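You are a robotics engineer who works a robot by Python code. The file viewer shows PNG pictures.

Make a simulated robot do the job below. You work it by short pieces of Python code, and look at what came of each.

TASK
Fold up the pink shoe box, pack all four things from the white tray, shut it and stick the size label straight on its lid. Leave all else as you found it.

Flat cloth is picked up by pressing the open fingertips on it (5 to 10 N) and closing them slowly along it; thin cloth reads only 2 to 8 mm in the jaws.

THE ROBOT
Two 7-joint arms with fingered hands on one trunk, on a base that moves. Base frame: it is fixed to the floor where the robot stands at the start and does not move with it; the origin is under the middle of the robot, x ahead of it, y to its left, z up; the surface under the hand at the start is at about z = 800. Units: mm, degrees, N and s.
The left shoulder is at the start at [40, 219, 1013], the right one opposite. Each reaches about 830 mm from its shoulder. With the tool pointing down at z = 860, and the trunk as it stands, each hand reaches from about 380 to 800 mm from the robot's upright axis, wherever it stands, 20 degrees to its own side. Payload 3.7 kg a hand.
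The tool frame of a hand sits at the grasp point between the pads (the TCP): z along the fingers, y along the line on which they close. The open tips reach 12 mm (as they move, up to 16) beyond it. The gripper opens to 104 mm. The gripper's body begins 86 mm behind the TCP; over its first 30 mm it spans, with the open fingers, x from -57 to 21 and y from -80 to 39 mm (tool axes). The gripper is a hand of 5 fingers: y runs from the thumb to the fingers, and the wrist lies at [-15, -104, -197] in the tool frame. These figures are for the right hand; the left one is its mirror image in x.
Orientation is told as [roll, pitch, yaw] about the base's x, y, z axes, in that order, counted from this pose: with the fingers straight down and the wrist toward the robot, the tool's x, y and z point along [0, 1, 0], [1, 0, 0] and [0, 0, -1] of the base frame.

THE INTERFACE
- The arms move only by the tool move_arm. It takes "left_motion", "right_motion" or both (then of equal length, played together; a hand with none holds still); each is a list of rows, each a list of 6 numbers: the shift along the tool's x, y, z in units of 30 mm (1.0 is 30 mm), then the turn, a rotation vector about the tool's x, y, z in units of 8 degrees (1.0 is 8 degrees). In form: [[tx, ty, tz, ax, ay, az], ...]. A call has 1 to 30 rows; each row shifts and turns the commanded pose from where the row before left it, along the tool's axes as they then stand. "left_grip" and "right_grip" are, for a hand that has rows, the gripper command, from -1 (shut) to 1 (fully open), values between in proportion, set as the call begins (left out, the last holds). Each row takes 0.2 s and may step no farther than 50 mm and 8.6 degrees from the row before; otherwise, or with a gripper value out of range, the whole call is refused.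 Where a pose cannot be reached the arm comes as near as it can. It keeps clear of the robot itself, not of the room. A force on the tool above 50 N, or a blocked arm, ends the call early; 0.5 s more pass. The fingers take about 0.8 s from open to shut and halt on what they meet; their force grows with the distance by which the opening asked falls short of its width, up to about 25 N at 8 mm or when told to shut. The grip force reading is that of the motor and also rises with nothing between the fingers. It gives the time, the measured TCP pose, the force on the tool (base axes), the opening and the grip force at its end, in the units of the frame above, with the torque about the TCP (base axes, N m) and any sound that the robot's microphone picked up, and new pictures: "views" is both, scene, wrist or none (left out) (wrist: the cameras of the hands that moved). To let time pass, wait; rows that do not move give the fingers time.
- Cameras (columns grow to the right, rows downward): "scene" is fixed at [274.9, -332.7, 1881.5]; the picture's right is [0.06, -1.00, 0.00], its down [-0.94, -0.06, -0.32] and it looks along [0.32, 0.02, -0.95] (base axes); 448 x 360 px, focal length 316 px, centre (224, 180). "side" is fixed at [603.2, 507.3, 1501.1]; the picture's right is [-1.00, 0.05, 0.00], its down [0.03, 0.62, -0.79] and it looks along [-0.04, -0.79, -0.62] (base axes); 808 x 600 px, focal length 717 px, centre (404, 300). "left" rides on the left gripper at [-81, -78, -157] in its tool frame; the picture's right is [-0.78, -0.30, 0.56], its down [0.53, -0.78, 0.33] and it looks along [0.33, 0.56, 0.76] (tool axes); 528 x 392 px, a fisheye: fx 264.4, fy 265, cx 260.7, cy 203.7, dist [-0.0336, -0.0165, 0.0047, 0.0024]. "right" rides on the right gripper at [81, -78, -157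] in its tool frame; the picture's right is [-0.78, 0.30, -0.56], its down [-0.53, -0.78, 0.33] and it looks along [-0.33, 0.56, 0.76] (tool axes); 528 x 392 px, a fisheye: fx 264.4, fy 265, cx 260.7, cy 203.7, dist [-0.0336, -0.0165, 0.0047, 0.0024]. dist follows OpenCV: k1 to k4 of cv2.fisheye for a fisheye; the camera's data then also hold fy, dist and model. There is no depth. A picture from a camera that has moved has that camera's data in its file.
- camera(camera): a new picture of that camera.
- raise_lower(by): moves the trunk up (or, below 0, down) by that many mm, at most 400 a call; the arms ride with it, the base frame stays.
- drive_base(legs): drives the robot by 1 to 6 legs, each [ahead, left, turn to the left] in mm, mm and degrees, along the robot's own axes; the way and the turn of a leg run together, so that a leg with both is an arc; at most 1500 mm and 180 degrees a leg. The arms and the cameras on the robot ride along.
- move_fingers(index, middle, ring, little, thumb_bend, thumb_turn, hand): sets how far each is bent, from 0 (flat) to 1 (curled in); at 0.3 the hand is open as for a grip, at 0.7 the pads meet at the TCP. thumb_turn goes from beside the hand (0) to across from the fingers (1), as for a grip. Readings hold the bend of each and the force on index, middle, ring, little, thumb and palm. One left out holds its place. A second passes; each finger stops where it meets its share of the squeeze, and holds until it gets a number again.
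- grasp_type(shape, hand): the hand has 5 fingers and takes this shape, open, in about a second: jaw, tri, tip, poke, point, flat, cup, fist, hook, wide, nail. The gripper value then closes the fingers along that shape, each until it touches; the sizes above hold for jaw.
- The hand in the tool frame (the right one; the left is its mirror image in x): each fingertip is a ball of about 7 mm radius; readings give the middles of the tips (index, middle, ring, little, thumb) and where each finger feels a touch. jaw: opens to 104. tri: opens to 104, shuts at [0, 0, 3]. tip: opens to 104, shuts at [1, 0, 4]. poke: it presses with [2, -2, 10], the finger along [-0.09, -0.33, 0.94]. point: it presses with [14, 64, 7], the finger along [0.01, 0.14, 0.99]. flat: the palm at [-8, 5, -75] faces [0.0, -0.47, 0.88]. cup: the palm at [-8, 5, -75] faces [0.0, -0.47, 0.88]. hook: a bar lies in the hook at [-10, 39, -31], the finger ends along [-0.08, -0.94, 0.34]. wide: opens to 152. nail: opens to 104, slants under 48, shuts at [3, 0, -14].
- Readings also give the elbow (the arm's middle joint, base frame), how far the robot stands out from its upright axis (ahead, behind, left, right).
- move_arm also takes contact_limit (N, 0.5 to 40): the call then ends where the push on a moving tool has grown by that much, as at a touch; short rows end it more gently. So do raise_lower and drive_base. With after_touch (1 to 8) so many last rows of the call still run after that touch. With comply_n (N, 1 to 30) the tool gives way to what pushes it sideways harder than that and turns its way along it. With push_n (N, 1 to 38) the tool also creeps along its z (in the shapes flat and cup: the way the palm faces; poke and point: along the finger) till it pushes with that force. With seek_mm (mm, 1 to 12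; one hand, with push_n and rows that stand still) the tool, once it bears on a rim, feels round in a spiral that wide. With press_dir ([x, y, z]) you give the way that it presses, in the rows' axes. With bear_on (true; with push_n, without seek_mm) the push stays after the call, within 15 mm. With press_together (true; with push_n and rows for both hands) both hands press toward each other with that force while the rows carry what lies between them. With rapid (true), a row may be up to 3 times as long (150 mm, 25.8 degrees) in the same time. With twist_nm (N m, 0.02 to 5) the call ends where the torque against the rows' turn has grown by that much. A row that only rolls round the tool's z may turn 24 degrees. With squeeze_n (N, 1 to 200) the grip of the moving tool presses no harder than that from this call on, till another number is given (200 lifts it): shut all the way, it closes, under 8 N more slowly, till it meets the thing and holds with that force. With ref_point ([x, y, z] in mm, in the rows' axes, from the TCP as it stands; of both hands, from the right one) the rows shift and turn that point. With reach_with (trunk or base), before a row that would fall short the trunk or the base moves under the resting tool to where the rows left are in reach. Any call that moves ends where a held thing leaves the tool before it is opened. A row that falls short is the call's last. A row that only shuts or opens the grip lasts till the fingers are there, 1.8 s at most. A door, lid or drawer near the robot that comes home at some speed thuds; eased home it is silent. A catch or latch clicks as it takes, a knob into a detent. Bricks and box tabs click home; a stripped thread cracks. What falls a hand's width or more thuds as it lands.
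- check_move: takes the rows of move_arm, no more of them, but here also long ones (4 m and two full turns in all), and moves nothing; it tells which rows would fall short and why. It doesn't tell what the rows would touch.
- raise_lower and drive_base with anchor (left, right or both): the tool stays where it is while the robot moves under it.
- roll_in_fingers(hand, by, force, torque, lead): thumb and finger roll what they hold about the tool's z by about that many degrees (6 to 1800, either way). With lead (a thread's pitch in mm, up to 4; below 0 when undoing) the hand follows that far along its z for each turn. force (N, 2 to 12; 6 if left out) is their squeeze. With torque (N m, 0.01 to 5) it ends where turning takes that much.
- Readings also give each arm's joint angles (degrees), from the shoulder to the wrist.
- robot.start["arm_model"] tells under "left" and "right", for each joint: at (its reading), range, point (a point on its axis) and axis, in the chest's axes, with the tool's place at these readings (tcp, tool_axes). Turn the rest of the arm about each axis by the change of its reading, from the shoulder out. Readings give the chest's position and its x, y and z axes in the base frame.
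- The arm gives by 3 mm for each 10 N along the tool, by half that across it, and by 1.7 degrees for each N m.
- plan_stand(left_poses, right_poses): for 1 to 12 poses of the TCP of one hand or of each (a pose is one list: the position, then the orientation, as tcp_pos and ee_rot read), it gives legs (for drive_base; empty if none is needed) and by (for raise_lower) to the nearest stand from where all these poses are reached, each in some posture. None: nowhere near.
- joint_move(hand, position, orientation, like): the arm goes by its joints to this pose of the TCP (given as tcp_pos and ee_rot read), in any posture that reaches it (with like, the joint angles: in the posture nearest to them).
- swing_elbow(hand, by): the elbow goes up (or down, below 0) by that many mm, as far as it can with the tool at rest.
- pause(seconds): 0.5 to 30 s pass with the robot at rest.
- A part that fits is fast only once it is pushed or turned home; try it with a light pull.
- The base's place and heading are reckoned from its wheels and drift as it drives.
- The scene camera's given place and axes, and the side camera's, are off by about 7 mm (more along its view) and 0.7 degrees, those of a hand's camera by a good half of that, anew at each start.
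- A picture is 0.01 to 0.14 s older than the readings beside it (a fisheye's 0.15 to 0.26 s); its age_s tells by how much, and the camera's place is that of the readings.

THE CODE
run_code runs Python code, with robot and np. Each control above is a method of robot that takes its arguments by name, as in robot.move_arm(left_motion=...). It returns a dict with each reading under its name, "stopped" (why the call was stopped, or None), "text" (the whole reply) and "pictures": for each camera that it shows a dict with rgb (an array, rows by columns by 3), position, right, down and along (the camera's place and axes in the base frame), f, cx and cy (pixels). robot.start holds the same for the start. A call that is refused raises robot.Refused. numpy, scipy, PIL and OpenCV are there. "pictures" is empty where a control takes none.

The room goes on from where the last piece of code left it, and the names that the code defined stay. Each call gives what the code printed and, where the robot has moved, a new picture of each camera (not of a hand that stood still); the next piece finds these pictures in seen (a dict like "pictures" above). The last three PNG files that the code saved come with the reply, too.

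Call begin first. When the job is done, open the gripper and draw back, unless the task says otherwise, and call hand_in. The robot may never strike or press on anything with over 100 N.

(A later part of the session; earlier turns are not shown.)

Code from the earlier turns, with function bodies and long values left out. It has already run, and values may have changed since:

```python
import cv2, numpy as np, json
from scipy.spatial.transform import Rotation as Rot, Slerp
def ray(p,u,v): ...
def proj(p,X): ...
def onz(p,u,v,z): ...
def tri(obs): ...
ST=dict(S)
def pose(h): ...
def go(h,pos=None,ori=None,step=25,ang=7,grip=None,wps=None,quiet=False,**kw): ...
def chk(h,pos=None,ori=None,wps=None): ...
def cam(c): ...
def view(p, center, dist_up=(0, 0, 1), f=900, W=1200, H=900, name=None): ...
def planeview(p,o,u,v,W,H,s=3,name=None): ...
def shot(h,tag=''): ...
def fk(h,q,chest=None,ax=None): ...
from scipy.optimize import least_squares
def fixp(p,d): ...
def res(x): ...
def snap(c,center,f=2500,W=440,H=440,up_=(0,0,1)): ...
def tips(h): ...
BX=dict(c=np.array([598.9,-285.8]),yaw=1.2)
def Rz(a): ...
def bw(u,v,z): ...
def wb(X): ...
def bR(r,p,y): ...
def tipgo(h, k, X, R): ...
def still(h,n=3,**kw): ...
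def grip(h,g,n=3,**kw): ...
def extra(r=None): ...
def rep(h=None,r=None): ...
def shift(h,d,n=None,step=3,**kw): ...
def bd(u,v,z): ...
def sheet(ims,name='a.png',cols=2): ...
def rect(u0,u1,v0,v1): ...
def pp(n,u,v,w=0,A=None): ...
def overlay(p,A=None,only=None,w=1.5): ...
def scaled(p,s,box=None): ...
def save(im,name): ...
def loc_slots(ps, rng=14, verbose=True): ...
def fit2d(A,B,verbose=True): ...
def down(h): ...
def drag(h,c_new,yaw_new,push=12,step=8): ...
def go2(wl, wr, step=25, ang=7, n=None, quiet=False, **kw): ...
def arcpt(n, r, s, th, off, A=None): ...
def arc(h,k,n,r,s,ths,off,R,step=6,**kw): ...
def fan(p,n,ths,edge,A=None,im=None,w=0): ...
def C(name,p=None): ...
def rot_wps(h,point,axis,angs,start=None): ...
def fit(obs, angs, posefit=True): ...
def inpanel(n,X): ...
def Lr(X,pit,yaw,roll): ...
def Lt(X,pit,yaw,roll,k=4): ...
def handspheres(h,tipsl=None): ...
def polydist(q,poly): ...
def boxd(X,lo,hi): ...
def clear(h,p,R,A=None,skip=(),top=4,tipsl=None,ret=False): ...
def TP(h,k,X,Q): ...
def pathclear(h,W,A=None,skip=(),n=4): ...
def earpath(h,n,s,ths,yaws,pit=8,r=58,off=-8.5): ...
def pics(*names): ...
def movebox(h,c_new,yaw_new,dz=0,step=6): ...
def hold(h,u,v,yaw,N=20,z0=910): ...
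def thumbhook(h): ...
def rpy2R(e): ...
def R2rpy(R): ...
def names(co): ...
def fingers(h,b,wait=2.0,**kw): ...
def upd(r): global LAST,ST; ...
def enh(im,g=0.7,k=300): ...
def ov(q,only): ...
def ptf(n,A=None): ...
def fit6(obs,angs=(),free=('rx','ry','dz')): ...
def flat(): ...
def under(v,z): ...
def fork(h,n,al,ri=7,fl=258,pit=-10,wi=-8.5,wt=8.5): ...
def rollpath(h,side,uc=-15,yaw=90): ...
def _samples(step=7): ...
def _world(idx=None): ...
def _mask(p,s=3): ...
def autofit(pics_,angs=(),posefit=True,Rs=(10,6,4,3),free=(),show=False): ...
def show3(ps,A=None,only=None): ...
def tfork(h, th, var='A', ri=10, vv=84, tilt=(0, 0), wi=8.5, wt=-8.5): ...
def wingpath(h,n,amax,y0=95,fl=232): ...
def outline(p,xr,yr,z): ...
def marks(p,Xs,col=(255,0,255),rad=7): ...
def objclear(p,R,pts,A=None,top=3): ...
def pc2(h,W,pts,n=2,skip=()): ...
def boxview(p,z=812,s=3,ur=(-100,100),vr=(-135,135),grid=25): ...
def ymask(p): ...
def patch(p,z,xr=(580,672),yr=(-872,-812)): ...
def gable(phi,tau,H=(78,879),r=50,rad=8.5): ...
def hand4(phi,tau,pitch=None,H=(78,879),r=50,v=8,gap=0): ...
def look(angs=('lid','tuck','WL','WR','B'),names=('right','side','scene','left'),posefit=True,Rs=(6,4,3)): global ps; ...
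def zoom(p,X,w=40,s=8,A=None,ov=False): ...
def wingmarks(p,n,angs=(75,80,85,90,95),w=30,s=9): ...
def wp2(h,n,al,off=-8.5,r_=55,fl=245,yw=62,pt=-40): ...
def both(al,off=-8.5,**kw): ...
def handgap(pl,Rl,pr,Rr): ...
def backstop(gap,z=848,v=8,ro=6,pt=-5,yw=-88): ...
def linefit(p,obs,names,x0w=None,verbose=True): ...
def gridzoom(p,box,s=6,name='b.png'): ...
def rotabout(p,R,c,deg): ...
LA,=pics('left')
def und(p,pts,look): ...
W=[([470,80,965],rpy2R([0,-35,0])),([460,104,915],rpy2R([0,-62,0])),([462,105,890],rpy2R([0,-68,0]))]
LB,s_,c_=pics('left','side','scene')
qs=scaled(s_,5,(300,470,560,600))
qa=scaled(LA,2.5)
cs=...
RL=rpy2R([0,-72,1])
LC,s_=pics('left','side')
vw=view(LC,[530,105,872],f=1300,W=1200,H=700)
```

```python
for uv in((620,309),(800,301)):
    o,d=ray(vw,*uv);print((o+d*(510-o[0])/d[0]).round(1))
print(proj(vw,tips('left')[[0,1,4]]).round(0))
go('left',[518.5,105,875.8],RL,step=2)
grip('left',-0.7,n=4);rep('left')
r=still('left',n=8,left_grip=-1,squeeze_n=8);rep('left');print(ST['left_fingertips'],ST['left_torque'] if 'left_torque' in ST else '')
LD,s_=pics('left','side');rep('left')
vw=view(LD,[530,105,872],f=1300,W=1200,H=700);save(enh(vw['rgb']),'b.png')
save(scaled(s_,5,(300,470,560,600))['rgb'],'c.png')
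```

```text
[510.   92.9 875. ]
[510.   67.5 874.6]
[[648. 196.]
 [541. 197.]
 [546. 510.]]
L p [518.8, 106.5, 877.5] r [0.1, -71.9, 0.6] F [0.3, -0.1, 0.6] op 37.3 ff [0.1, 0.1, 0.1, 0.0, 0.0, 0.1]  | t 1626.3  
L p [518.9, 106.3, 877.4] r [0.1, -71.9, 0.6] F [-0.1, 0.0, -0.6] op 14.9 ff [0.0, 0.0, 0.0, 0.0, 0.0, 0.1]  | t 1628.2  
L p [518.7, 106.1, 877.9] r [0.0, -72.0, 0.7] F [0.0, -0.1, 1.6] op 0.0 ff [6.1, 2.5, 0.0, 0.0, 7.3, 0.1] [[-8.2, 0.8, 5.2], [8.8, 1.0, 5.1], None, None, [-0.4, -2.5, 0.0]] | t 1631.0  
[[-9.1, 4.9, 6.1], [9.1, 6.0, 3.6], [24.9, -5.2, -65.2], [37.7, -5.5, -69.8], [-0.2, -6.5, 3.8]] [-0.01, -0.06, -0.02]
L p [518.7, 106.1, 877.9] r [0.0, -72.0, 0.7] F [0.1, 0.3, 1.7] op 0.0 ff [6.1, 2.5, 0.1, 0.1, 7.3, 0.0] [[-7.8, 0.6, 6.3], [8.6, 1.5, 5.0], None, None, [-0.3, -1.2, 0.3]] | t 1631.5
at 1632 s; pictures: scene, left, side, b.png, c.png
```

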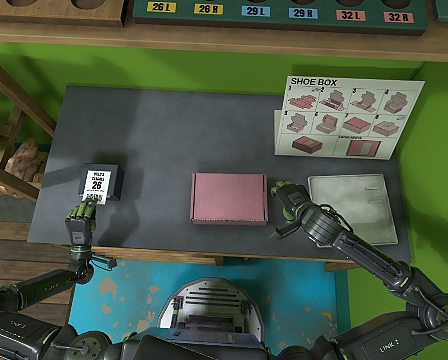

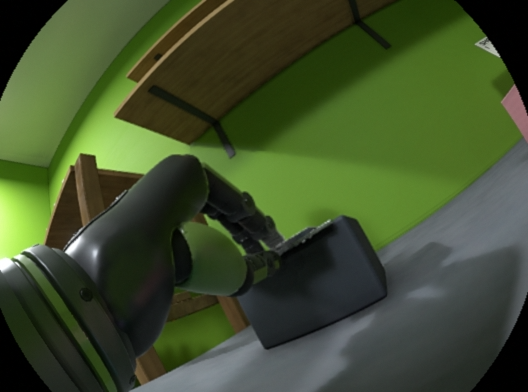

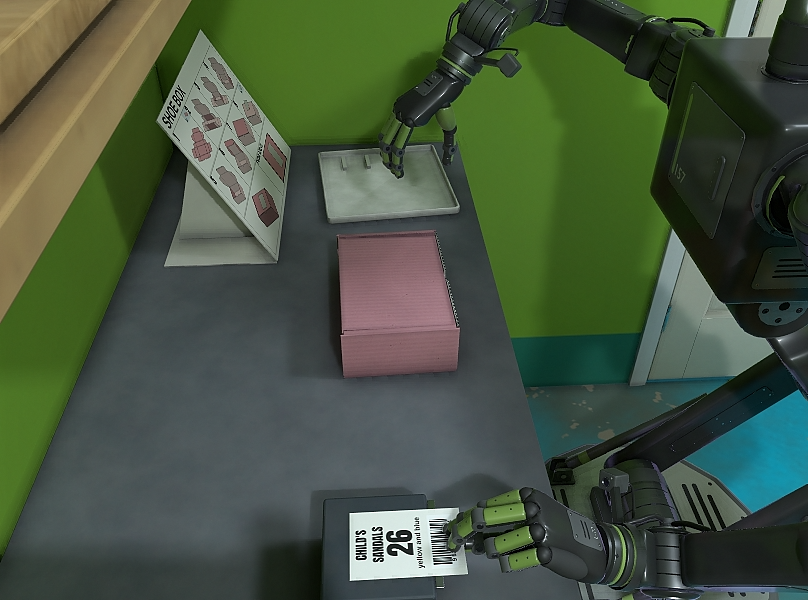

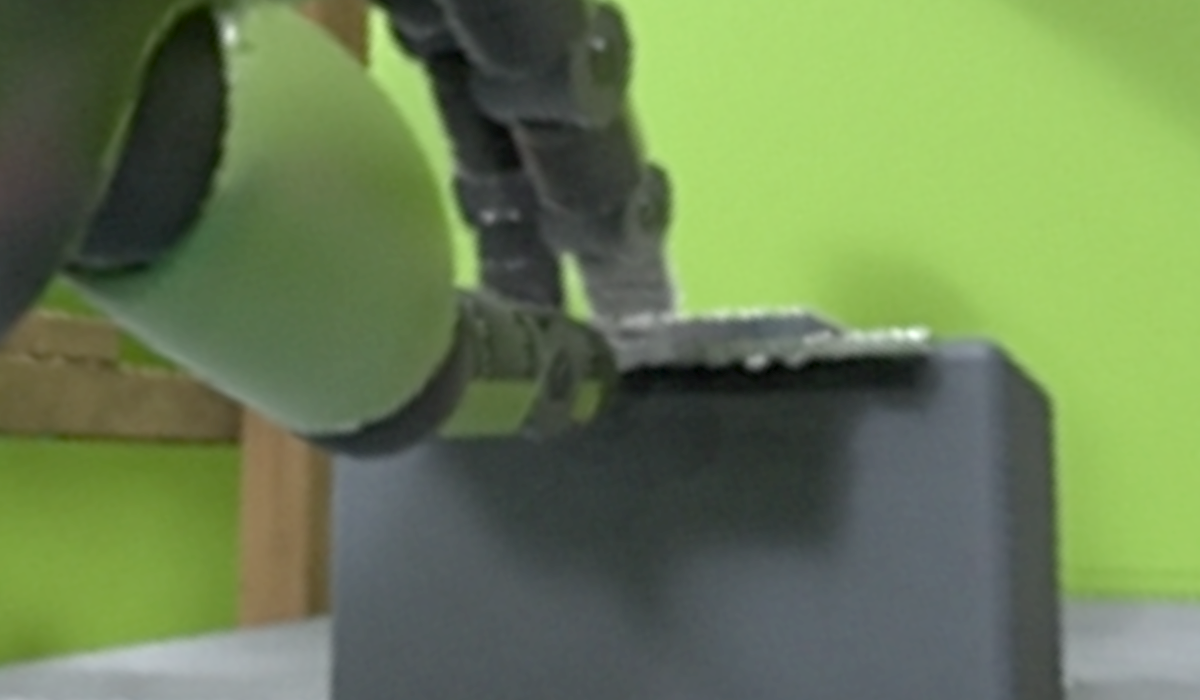

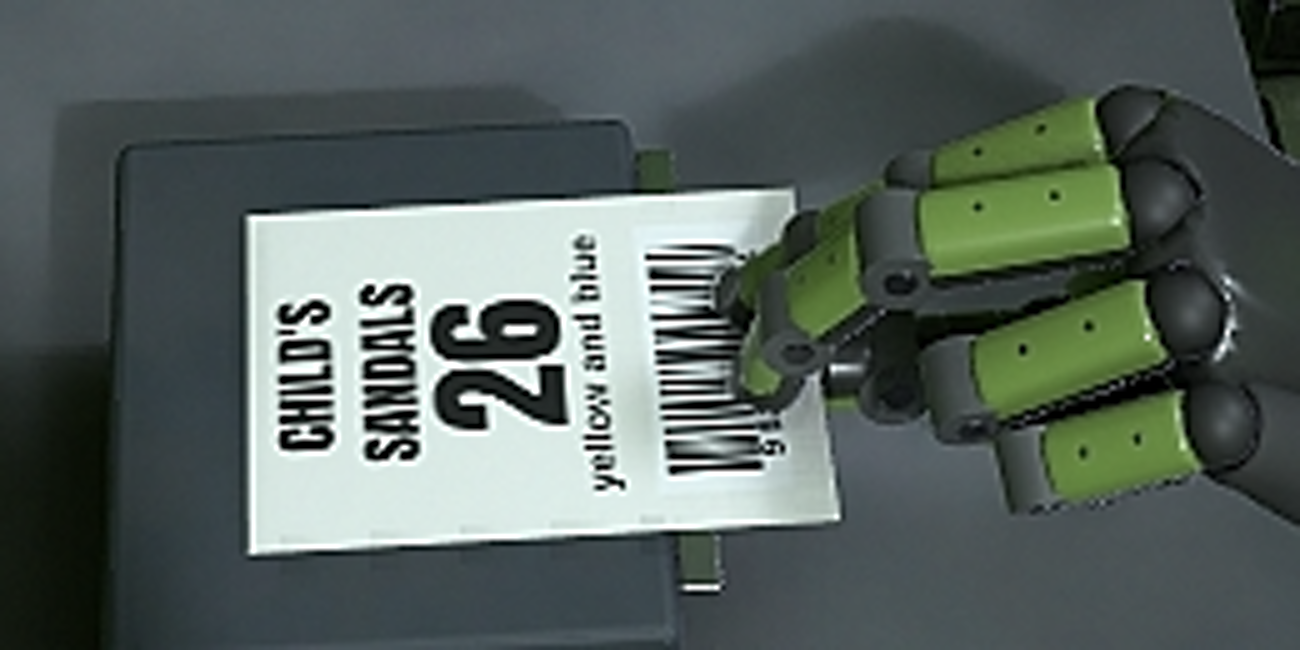

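```python
for k in range(6):
    r=shift('left',[-1,0,2],n=1);upd(robot.pause(seconds=0.5))
    print(pose('left')[0],ST['left_mean force'],ST['left_finger forces'],ST['left_torque'],ST.get('left_touch'))
    if np.linalg.norm(ST['left_mean force'])>9: break
LE,s_=pics('left','side');rep('left')
vw=view(LE,[530,105,880],f=1300,W=1200,H=700);save(enh(vw['rgb']),'b.png')
save(scaled(s_,5,(300,470,560,600))['rgb'],'c.png')
```

```text
[516.5 105.1 879.3] [0.09, -0.17, 0.26] [5.1, 2.4, 0.0, 0.1, 7.2, 0.0] [0.01, -0.07, -0.01] [[-7.3, 1.0, 5.4], [8.9, -0.3, 5.1], None, None, [-0.1, -2.0, -0.2]]
[515.  105.9 881.3] [-0.25, 0.17, 0.33] [4.6, 2.5, 0.0, 0.0, 6.9, 0.0] [-0.03, -0.05, 0.0] [[-7.6, 1.1, 5.7], [9.2, 1.1, 4.3], None, None, [-0.5, -1.0, 1.5]]
[513.8 104.6 881.9] [0.31, 0.31, 0.11] [4.7, 2.4, 0.0, 0.0, 6.9, 0.0] [-0.01, -0.07, -0.01] [[-8.4, 0.1, 6.1], [9.2, 0.5, 4.7], None, None, [-0.3, -0.8, 1.1]]
[513.6 105.1 885.2] [0.16, 0.1, 0.29] [4.6, 2.3, 0.1, 0.0, 6.8, 0.1] [-0.02, -0.03, -0.02] [[-8.0, 0.1, 6.2], [8.8, 1.5, 5.3], None, None, [0.5, -2.1, 1.7]]
[513.9 105.7 885.7] [-0.01, -0.11, 0.25] [4.4, 2.5, 0.0, 0.0, 6.7, 0.0] [0.01, 0.01, -0.02] [[-8.6, -0.9, 6.9], [9.5, 0.9, 5.3], None, None, [-0.4, -1.6, 2.9]]
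[512.4 105.7 887.2] [0.14, -0.16, 0.22] [4.4, 2.7, 0.0, 0.0, 6.8, 0.0] [0.0, -0.02, 0.01] [[-8.6, -0.4, 6.0], [9.5, 1.2, 5.2], None, None, [-0.9, -0.8, 2.5]]
L p [512.4, 105.8, 887.2] r [0.1, -71.9, 0.6] F [0.3, 0.7, -1.1] op 0.0 ff [4.4, 2.5, 0.1, 0.1, 6.7, 0.0] [[-8.1, -1.3, 6.3], [8.9, 1.2, 5.4], None, None, [-0.5, -0.5, 1.6]] | t 1638.7
at 1639 s; pictures: scene, left, side, b.png, c.png
```

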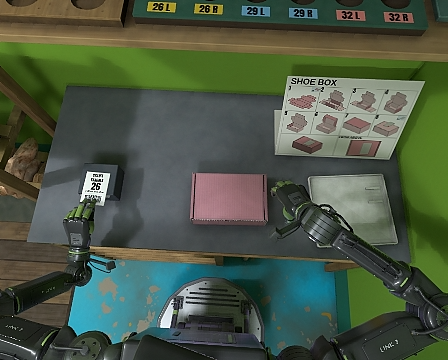

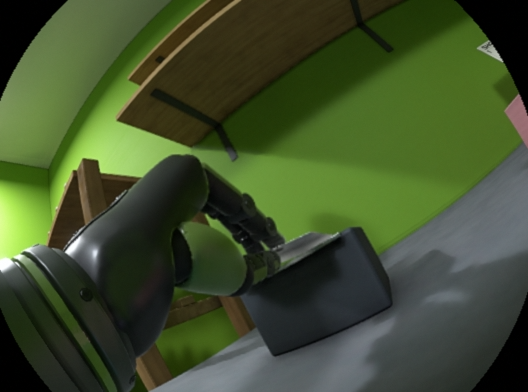

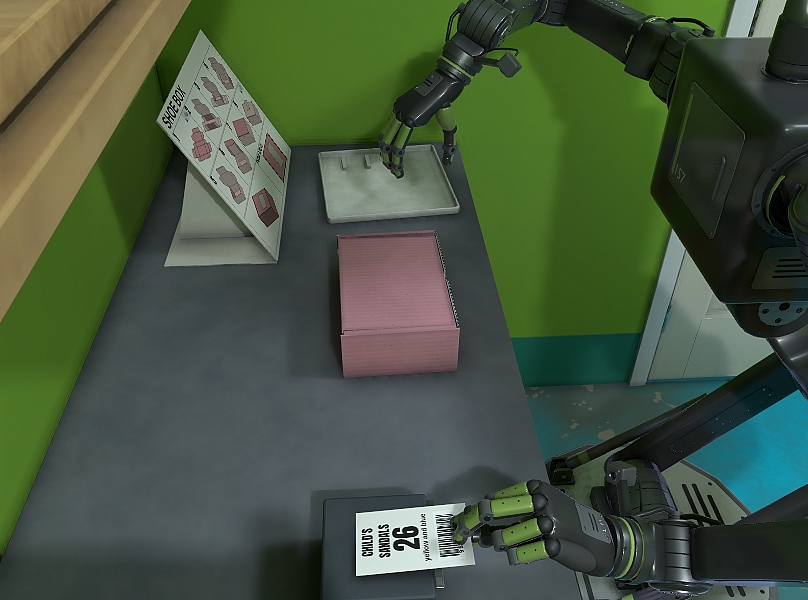

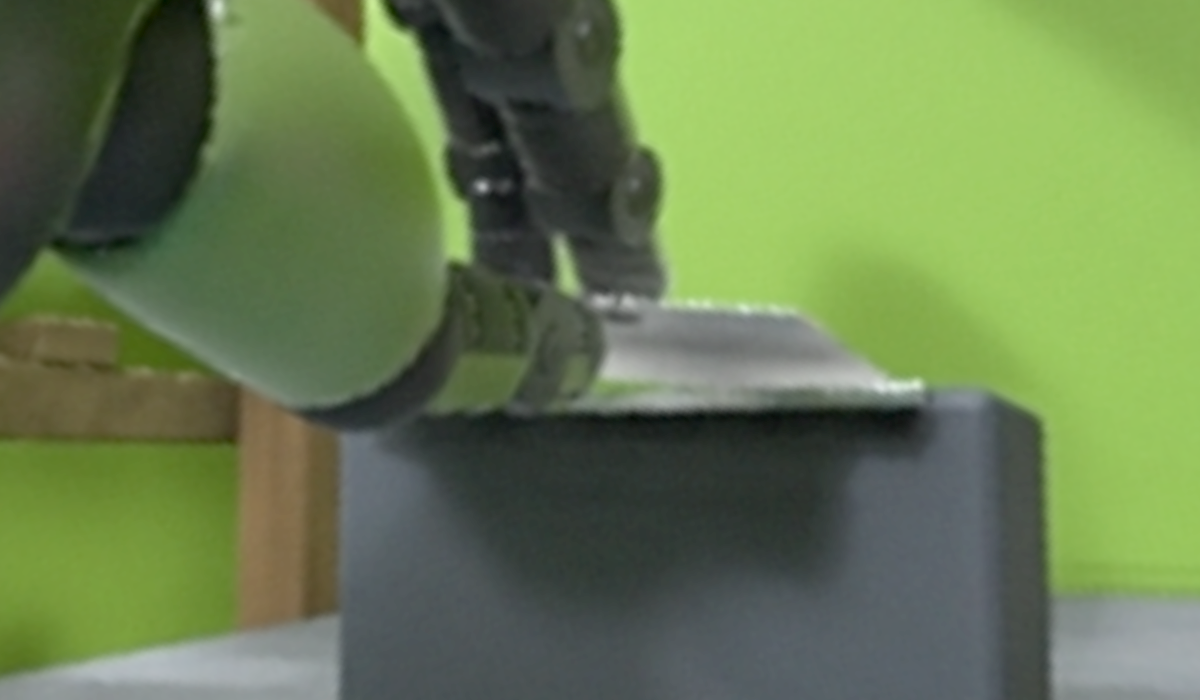

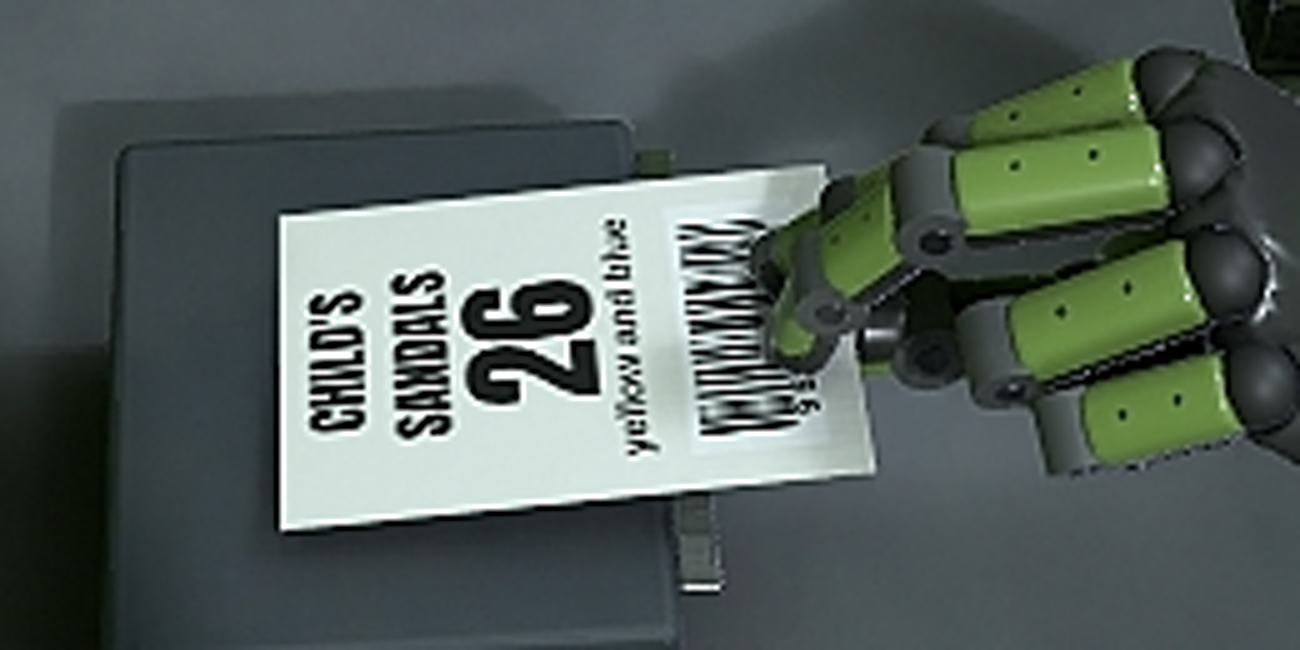

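```python
r=go('left',[508,100,945],RL,step=4)
upd(robot.pause(seconds=1))
LF,s_,c_=pics('left','side','scene');rep('left');print(ST['left_fingertips'])
vw=view(LF,[540,100,930],f=1100,W=1200,H=700);save(enh(vw['rgb']),'b.png')
qs=gridzoom(s_,(300,430,560,600),5,'c.png')
```

```text
L p [507.5, 99.0, 946.3] r [-1.5, -71.9, 2.0] F [0.2, -0.2, 1.0] op 0.0 ff [3.7, 2.8, 0.0, 0.1, 6.2, 0.0] [[-8.4, -1.4, 4.3], [9.2, 1.6, 3.4], None, None, [0.3, 0.4, 2.5]] | t 1642.2  
L p [507.6, 98.9, 945.9] r [-1.5, -71.9, 2.0] F [0.0, 0.0, 0.5] op 0.0 ff [4.2, 3.0, 0.0, 0.0, 7.1, 0.1] [[-8.6, -1.5, 4.1], [9.9, 1.8, 2.5], None, None, [-0.8, 0.1, 3.1]] | t 1643.7  
[[-9.3, 3.3, 4.1], [9.3, 6.4, 2.5], [25.0, -3.4, -65.0], [37.7, -5.5, -69.8], [0.0, -4.8, 3.8]]
at 1644 s; pictures: scene, left, side, b.png, c.png
```

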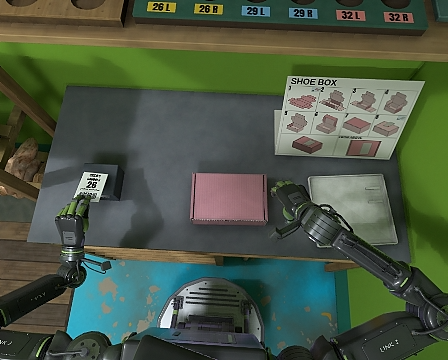

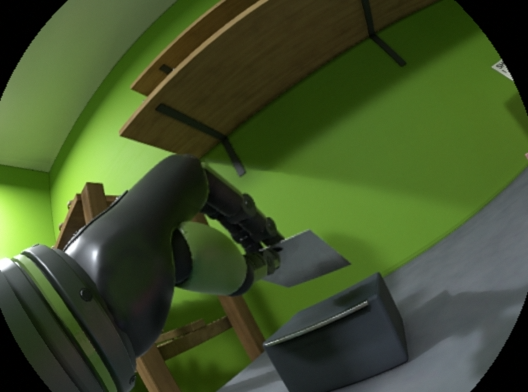

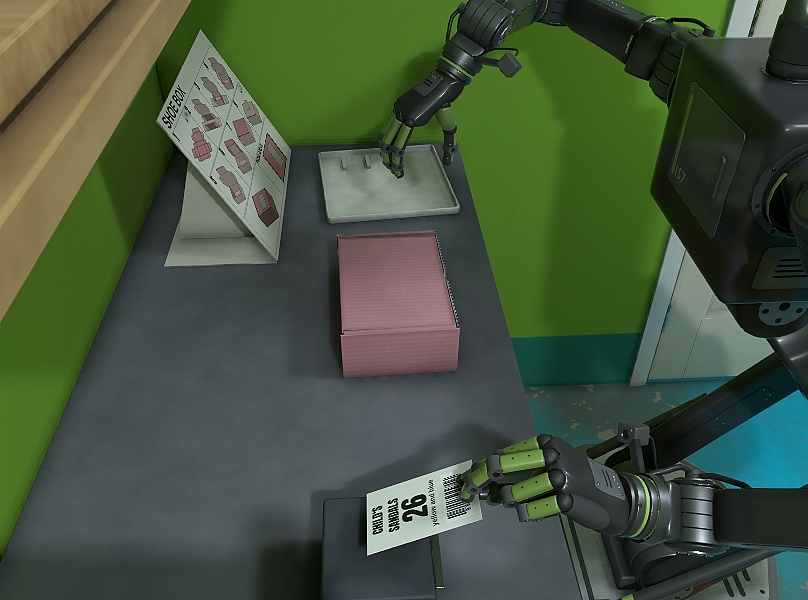

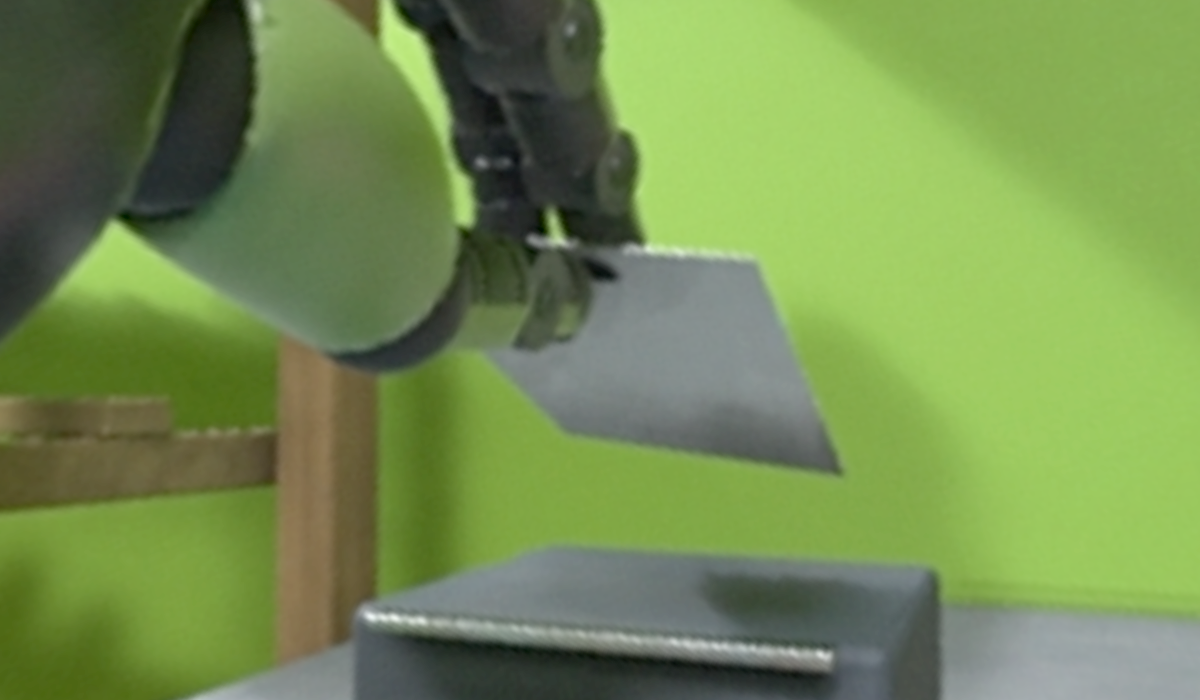

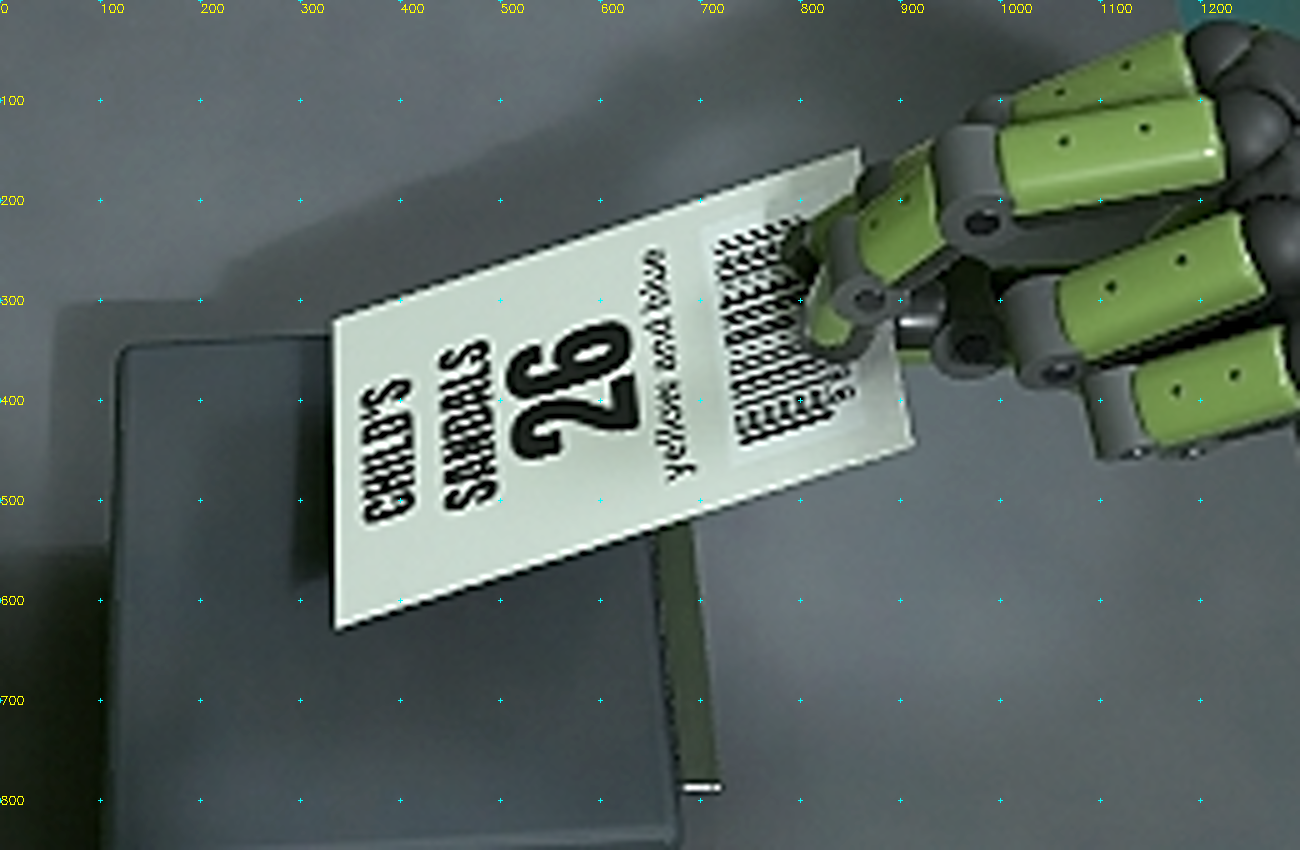

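```python
LW,LL=76.2,114.6
LCOR={'FR':(-LL/2,-LW/2),'BR':(LL/2,-LW/2),'BL':(LL/2,LW/2),'FL':(-LL/2,LW/2)}
def labfit(obs,x0):
    def f(x):
        Q=Rot.from_euler('xyz',x[3:],degrees=True).as_matrix();r=[]
        for p_,k,uv in obs:
            o,d=ray(p_,*uv);r+=list(np.cross(x[:3]+Q@[*LCOR[k],0]-o,d))
        return r
    s=least_squares(f,np.array(x0,float));print('label',s.x.round(1),'res',np.linalg.norm(s.fun.reshape(-1,3),axis=1).round(1))
    return s.x[:3],Rot.from_euler('xyz',s.x[3:],degrees=True).as_matrix()
lc,lQ=labfit([(qs,'FR',(860,148)),(qs,'BR',(333,320)),(qs,'BL',(334,630)),(qs,'FL',(915,444)),(vw,'FR',(757,260)),(vw,'BR',(845,476)),(vw,'BL',(565,432))],[555,100,925,0,24,0])
p,R=pose('left');LT=R.T@(lc-p);LQ=R.T@lQ;print(LT.round(1),LQ.round(3))
X,e=tri([(qs,970,345),(vw,548,295)]);print('IP',(R.T@(X-p)).round(1),e)
def labhand(tilt,zedge,u=57,v=-20):
    Q=Rz(BX['yaw'])@Rot.from_euler('y',tilt,degrees=True).as_matrix()
    c=bw(u,v,zedge)-Q@[LL/2,0,0];R=Q@LQ.T;return c-R@LT,R
for t in(12,14,16,18,20):
    P,Q=labhand(t,880);print(t,wb(P).round(1),np.round(R2rpy(Q),1),clear('left',P,Q,top=3),'IP z',(P+Q@(R.T@(X-p)))[2].round(1))
```

```text
label [553.   98.4 925.9   7.7  20.9   3.1] res [0.1 0.8 1.5 0.1 0.3 0.6 1.5]
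[-0.8 -4.9 49.4] [[ 0.   1.  -0.1]
 [-0.   0.1  1. ]
 [ 1.  -0.   0.1]]
IP [ -7.2 -19.8 -18.1] [6.5, 6.5]
12 [-47.  -16.7 904.2] [-40.3 -78.3  41.5] th/F:-3 th/lid:3 th/tuck:3 IP z 888.6
14 [-46.1 -16.7 907.9] [-34.9 -76.6  36.2] th/F:2 th/lid:8 th/tuck:8 IP z 892.9
16 [-45.1 -16.7 911.4] [-30.6 -74.9  32.1] th/F:7 th/tuck:12 th/lid:12 IP z 897.3
18 [-43.9 -16.7 915. ] [-27.2 -73.2  28.9] th/F:12 th/tuck:17 th/lid:17 IP z 901.6
20 [-42.6 -16.7 918.5] [-24.5 -71.3  26.2] th/F:16 th/lid:21 th/tuck:21 IP z 905.9
at 1644 s; pictures: none, as the robot has not moved
```

```python
P,Q=labhand(16,905)
W=[([510,20,955],RL),(P+bd(0,150,22),Q),(P+bd(0,0,15),Q),(P,Q)]
r=chk('left',wps=W+[labhand(16,880)]);pathclear('left',W,n=2)
if 'every row' in r['text']: go('left',wps=W,step=12,ang=3)
print(ST['left_elbow'],ST['left_joint angles'])
upd(robot.grasp_type(shape='tip',hand='right'));grip('right',-0.15,n=5);print(ST['right_fingertips'])
WR_=[(bw(20,-140,985),bR(0,0,60)),(bw(50,-22,960),bR(0,0,90))]
print([handgap(*pose('left'),*w) for w in WR_+[(bw(50,-20,893),bR(0,0,90))]]);r=chk('right',wps=WR_+[(bw(50,-20,890),bR(0,0,90))])
if 'every row' in r['text']: go('right',wps=WR_,step=15)
ps=pics('right','side','scene','left');rep()
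```

```text
every row is in reach
left fingertips at the last pose, as now bent (base frame): [[534.0, -361.0, 915.0], [532.0, -343.0, 916.0], [463.0, -330.0, 918.0], [457.0, -318.0, 917.0], [530.0, -353.0, 905.0]]
   th/disp:57 f0/disp:68 f1/disp:71
   th/disp:67 f1/disp:78 f0/disp:81
--
   wrist/table:94 flange/table:96 cam/table:112
   th/OL:52 th/SL:53 th/F:53
--
   th/F:49 th/tuck:55 th/lid:55
   th/F:46 th/lid:51 th/tuck:51
--
   th/F:38 th/tuck:44 th/lid:44
   th/F:31 th/lid:37 th/tuck:37
--
L p [529.1, -353.5, 934.0] r [-29.3, -75.4, 31.0] F [0.6, 0.9, 0.3] op 0.0 ff [3.8, 3.4, 0.1, 0.1, 7.1, 0.0] [[-8.8, -0.9, 3.7], [9.2, 0.4, 3.1], None, None, [-0.6, -0.8, 3.1]] | t 1653.3  
[308.4, -63.0, 867.4] [37.8, 5.2, -88.7, 100.8, -76.7, -95.0, 89.8]
[[0.5, 29.4, 3.7], [-8.6, -4.0, -46.6], [-24.8, -7.2, -54.9], [-35.9, -7.6, -61.3], [0.2, -30.3, 3.2]]
[(105, 'f0', 'f0'), (74, 'f1', 'f0'), (61, 'f1', 'palm')]
every row is in reach
right fingertips at the last pose, as now bent (base frame): [[618.0, -322.0, 885.0], [629.0, -355.0, 936.0], [645.0, -357.0, 944.0], [656.0, -357.0, 951.0], [621.0, -381.0, 886.0]]
R p [619.6, -353.4, 958.1] r [0.2, 0.1, 92.7] F [-1.3, 0.0, 0.3] op 44.7 ff [0.0, 0.1, 0.1, 0.1, 0.0, 0.0]  | t 1660.1  
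L p [529.1, -353.4, 934.2] r [-29.2, -75.4, 31.1] F [0.0, -1.0, -0.2] op 0.0 ff [3.5, 3.6, 0.1, 0.0, 7.2, 0.0] [[-8.6, -1.2, 4.3], [8.8, -0.5, 1.4], None, None, [0.3, -1.4, 1.9]] | R p [619.5, -355.0, 958.6] r [0.3, 0.0, 92.7] F [0.3, 0.9, 1.0] op 44.7 ff [0.0, 0.0, 0.0, 0.0, 0.1, 0.1]  | t 1660.6
at 1661 s; pictures: scene, right, left, side
```

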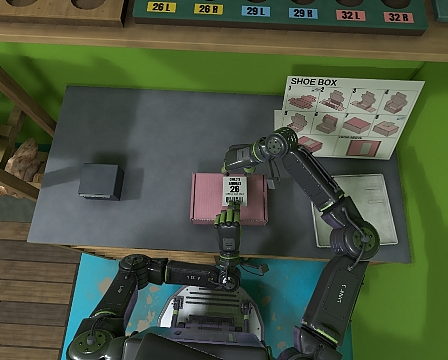

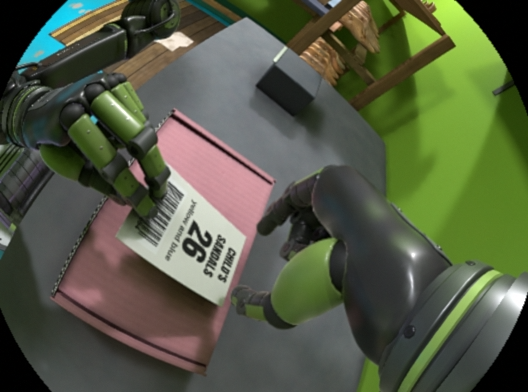

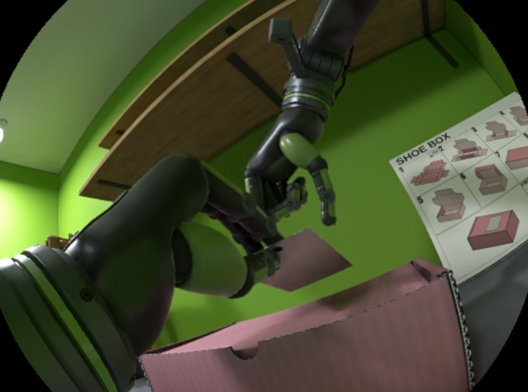

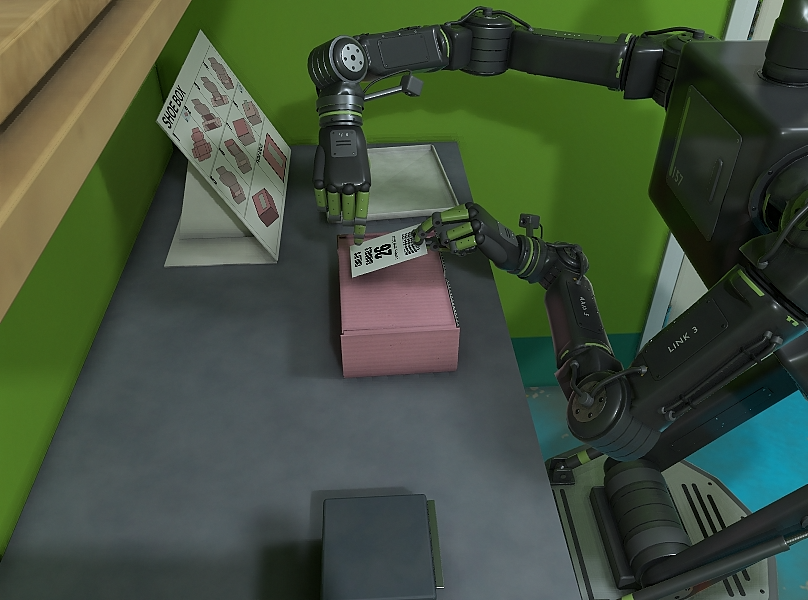

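```python
qr=gridzoom(ps[0],(40,95,300,385),4.5,'a.png');qs=gridzoom(ps[1],(320,200,480,350),7,'b.png');ql=gridzoom(ps[3],(240,210,380,310),7,'c.png')
```

```text
at 1661 s; pictures: a.png, b.png, c.png
```

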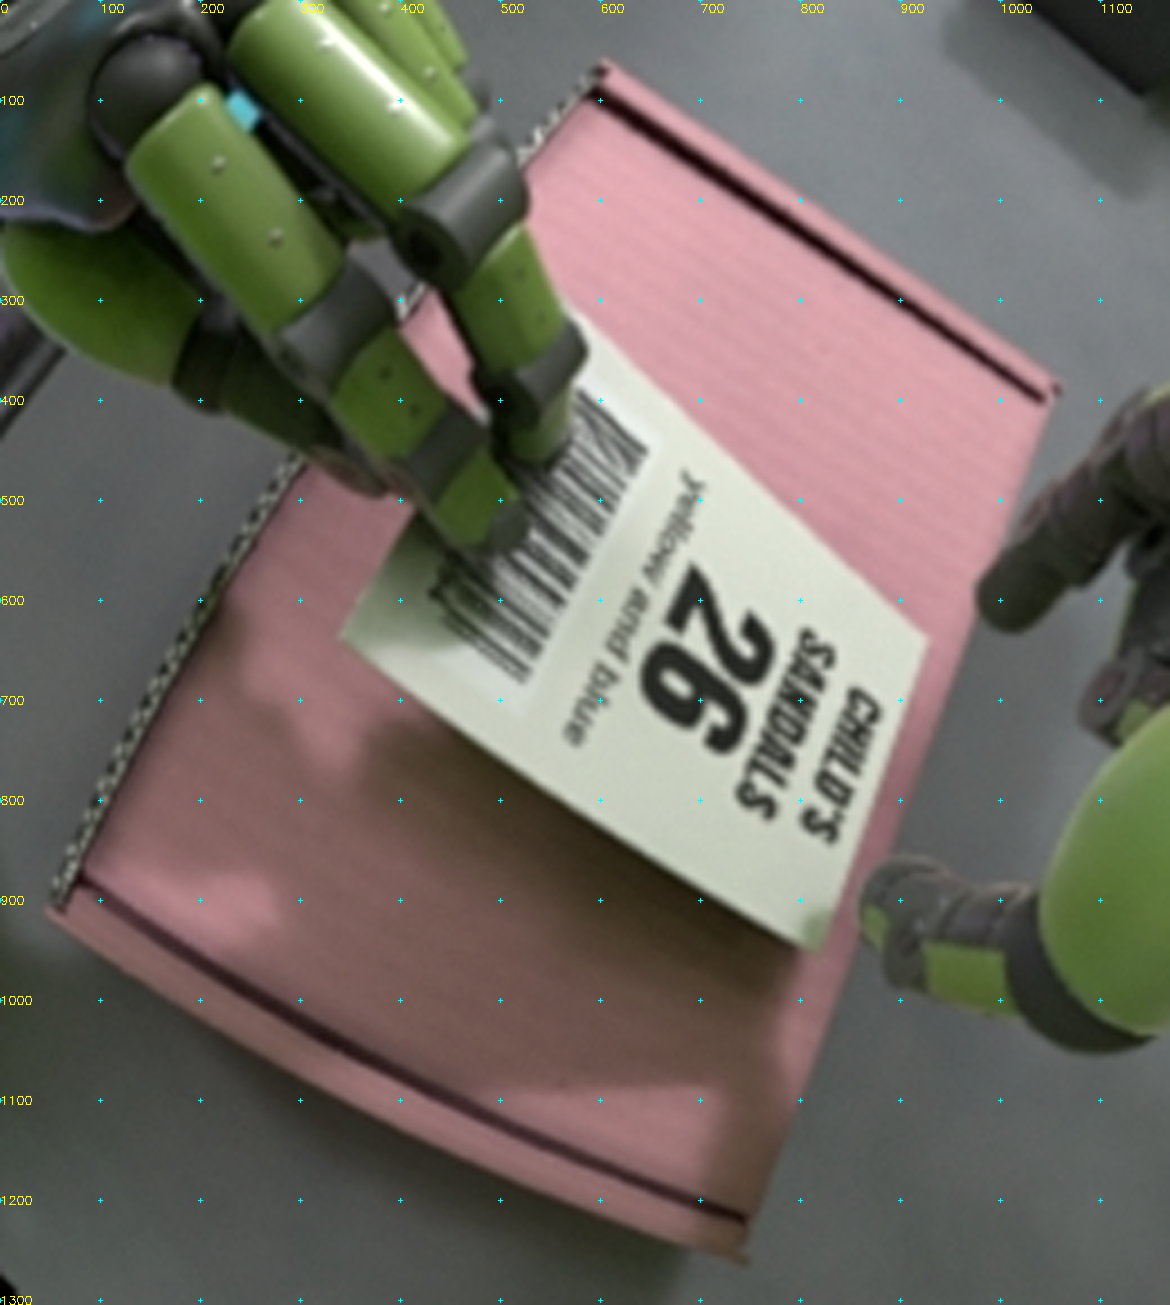

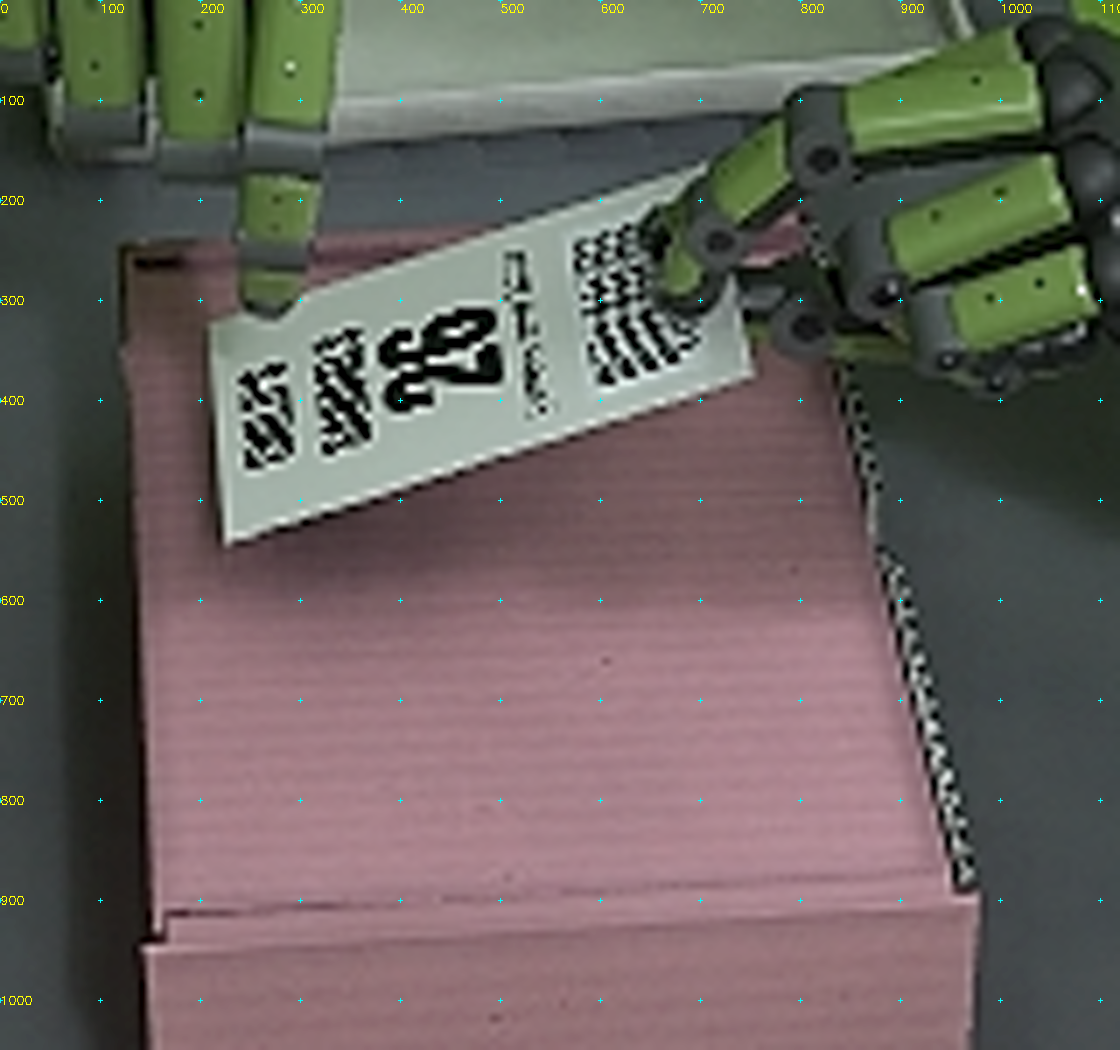

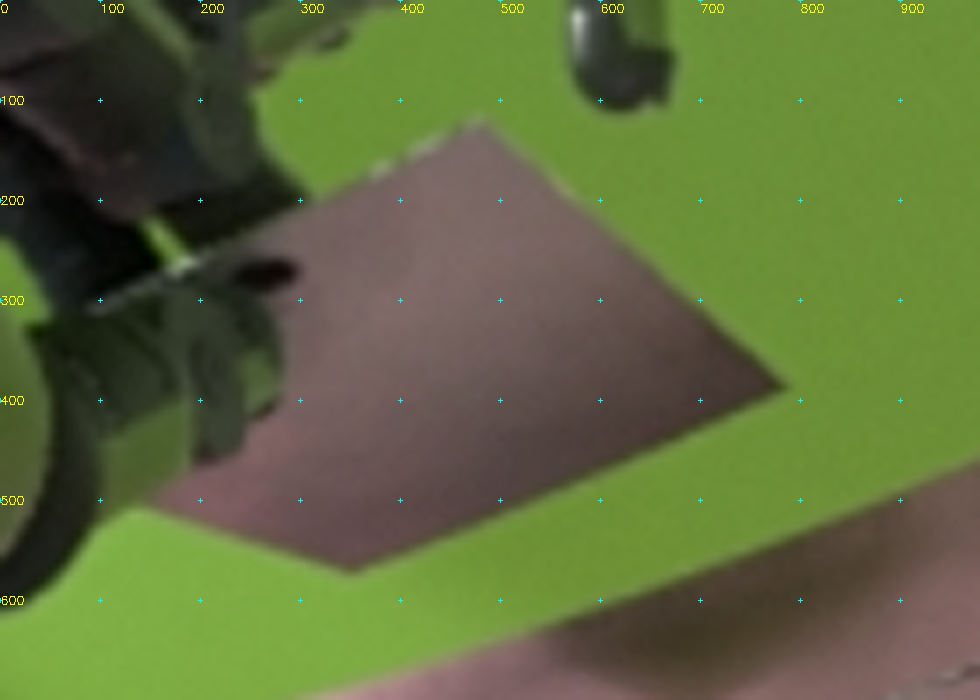

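```python
BC={'FL':(-80,124.5,881),'BL':(80,124.5,881),'FR':(-80,-124.5,881),'BR':(80,-124.5,881)}
def boxfit(obs):
    def f(x):
        r=[]
        for p_,k,uv in obs:
            o,d=ray(p_,*uv);r+=list(np.cross(np.array([x[0],x[1],0])+Rz(x[2])@BC[k]-o,d))
        return r
    s=least_squares(f,[*BX['c'],BX['yaw']]);print('box',s.x.round(1),np.linalg.norm(s.fun.reshape(-1,3),axis=1).round(1));return s.x
bo_r=[(qr,'FL',(606,57)),(qr,'BL',(1066,385)),(qr,'FR',(45,912)),(qr,'BR',(748,1265))]
bo_s=[(qs,'BL',(143,948)),(qs,'FL',(980,897)),(qs,'BR',(120,245))]
boxfit(bo_r);boxfit(bo_s);xb=boxfit(bo_r+bo_s);BX['c']=xb[:2];BX['yaw']=float(xb[2])
def refine(p_,bo):
    def mk(x):
        q_=dict(p_);Q=Rot.from_rotvec(np.radians(x[:3])).as_matrix();q_['position']=p_['position']+x[3:]
        for k in('right','down','along'): q_[k]=Q@p_[k]
        return q_
    def f(x):
        q_=mk(x);r=[]
        for _,k,uv in bo:
            o,d=ray(q_,*uv);r+=list(np.cross(bw(*BC[k])-o,d))
        return np.concatenate([r,0.8*x[:3],0.15*x[3:]])
    s=least_squares(f,np.zeros(6));print('cam',s.x.round(2),np.linalg.norm(s.fun[:-6].reshape(-1,3),axis=1).round(1));return mk(s.x)
qr2=refine(qr,bo_r);qs2=refine(qs,bo_s)
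def labrep(c,Q): 
    for k in LCOR: print(k,wb(c+Q@[*LCOR[k],0]).round(1),end=' ')
    e=wb(c+Q@[*LCOR['BL'],0])-wb(c+Q@[*LCOR['BR'],0]);print('edge yaw %.2f roll %.2f'%(np.degrees(np.arctan2(-e[0],e[1])),np.degrees(np.arctan2(e[2],e[1]))))
o1=[(qr2,'BL',(930,637)),(qr2,'BR',(818,955)),(qr2,'FR',(339,636)),(qs2,'BL',(226,546)),(qs2,'BR',(209,324)),(qs2,'FL',(755,374))]
o2=[(ql,'FR',(480,118)),(ql,'BR',(790,387)),(ql,'BL',(352,574))]
x0=[575,-355,920,0,16,3]
labrep(*labfit(o1,x0));lc,lQ=labfit(o1+o2,x0);labrep(lc,lQ)
p,R=pose('left');print('predicted');labrep(p+R@LT,R@LQ)
```

```text
box [ 569.7 -334.6    3. ] [0.3 0.6 0.5 0.3]
box [ 566.8 -334.8    2.9] [0.9 0.8 1.2]
box [ 568.4 -334.7    3. ] [1.3 1.5 1.5 0.9 0.9 2.1 2.3]
cam [ 0.  -0.1  0.1 -1.5 -0.4  0.6] [0.3 0.3 0.2 0.1]
cam [-0.2 -0.2  0.1 -1.9  2.4 -3.5] [0.8 0.5 0.5]
label [ 575.6 -351.1  919.3   -2.7   18.4    2.6] res [0.5 0.5 0.5 0.2 0.4 0.4]
FR [-47.8 -54.5 939.1] BR [ 61.  -55.3 902.9] BL [ 60.3  20.9 899.5] FL [-48.4  21.6 935.7] edge yaw 0.48 roll -2.58
label [ 575.7 -351.8  918.8   -2.4   18.     2.6] res [1.2 0.6 0.9 0.7 0.4 0.2 0.8 0.5 1.5]
FR [-47.9 -55.2 938. ] BR [ 61.1 -56.  902.6] BL [ 60.6  20.2 899.6] FL [-48.4  20.9 934.9] edge yaw 0.34 roll -2.31
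predicted
FR [-48.2 -58.1 933.9] BR [ 62.1 -57.4 902.8] BL [ 61.8  18.8 903.5] FL [-48.5  18.1 934.6] edge yaw 0.21 roll 0.54
at 1661 s; pictures: none, as the robot has not moved
```

```python
LT=R.T@(lc-p);LQ=R.T@lQ
P,Q=labhand(16.5,886);print(clear('left',P,Q))
go('left',P,Q,step=3,ang=1,contact_limit=2)
go('right',bw(50,-22,935),bR(0,0,90),step=8)
ps=pics('right','side','scene','left');rep()
qr=gridzoom(ps[0],(30,85,310,392),4.2,'a.png');qs=gridzoom(ps[1],(320,200,480,350),7,'b.png')
vl=view(ps[3],bw(0,-20,895),f=900,W=1200,H=500);save(enh(vl['rgb']),'c.png')
```

```text
th/F:8 th/tuck:14 th/lid:14 f2/F:35
L p [524.9, -356.9, 918.6] r [-22.7, -77.5, 24.7] F [-0.5, -0.7, -0.6] op 0.0 ff [3.9, 3.3, 0.0, 0.1, 7.3, 0.0] [[-7.8, -0.4, 3.1], [9.5, -0.3, 2.9], None, None, [-0.5, -0.6, 2.8]] | t 1662.3  
R p [619.8, -351.7, 933.4] r [-0.1, 0.0, 93.1] F [0.1, -0.3, 0.3] op 44.7 ff [0.0, 0.0, 0.0, 0.0, 0.0, 0.0]  | t 1663.4  
L p [524.8, -356.9, 918.6] r [-22.7, -77.5, 24.7] F [0.5, -0.4, 0.1] op 0.0 ff [4.0, 3.2, 0.0, 0.0, 7.2, 0.1] [[-8.2, -1.4, 2.6], [9.8, -0.1, 3.2], None, None, [0.8, -1.1, 3.3]] | R p [619.9, -351.7, 933.0] r [-0.1, -0.1, 93.1] F [-0.8, 0.1, 0.2] op 44.7 ff [0.1, 0.0, 0.0, 0.0, 0.1, 0.0]  | t 1663.9
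at 1664 s; pictures: scene, right, left, side, a.png, b.png, c.png
```

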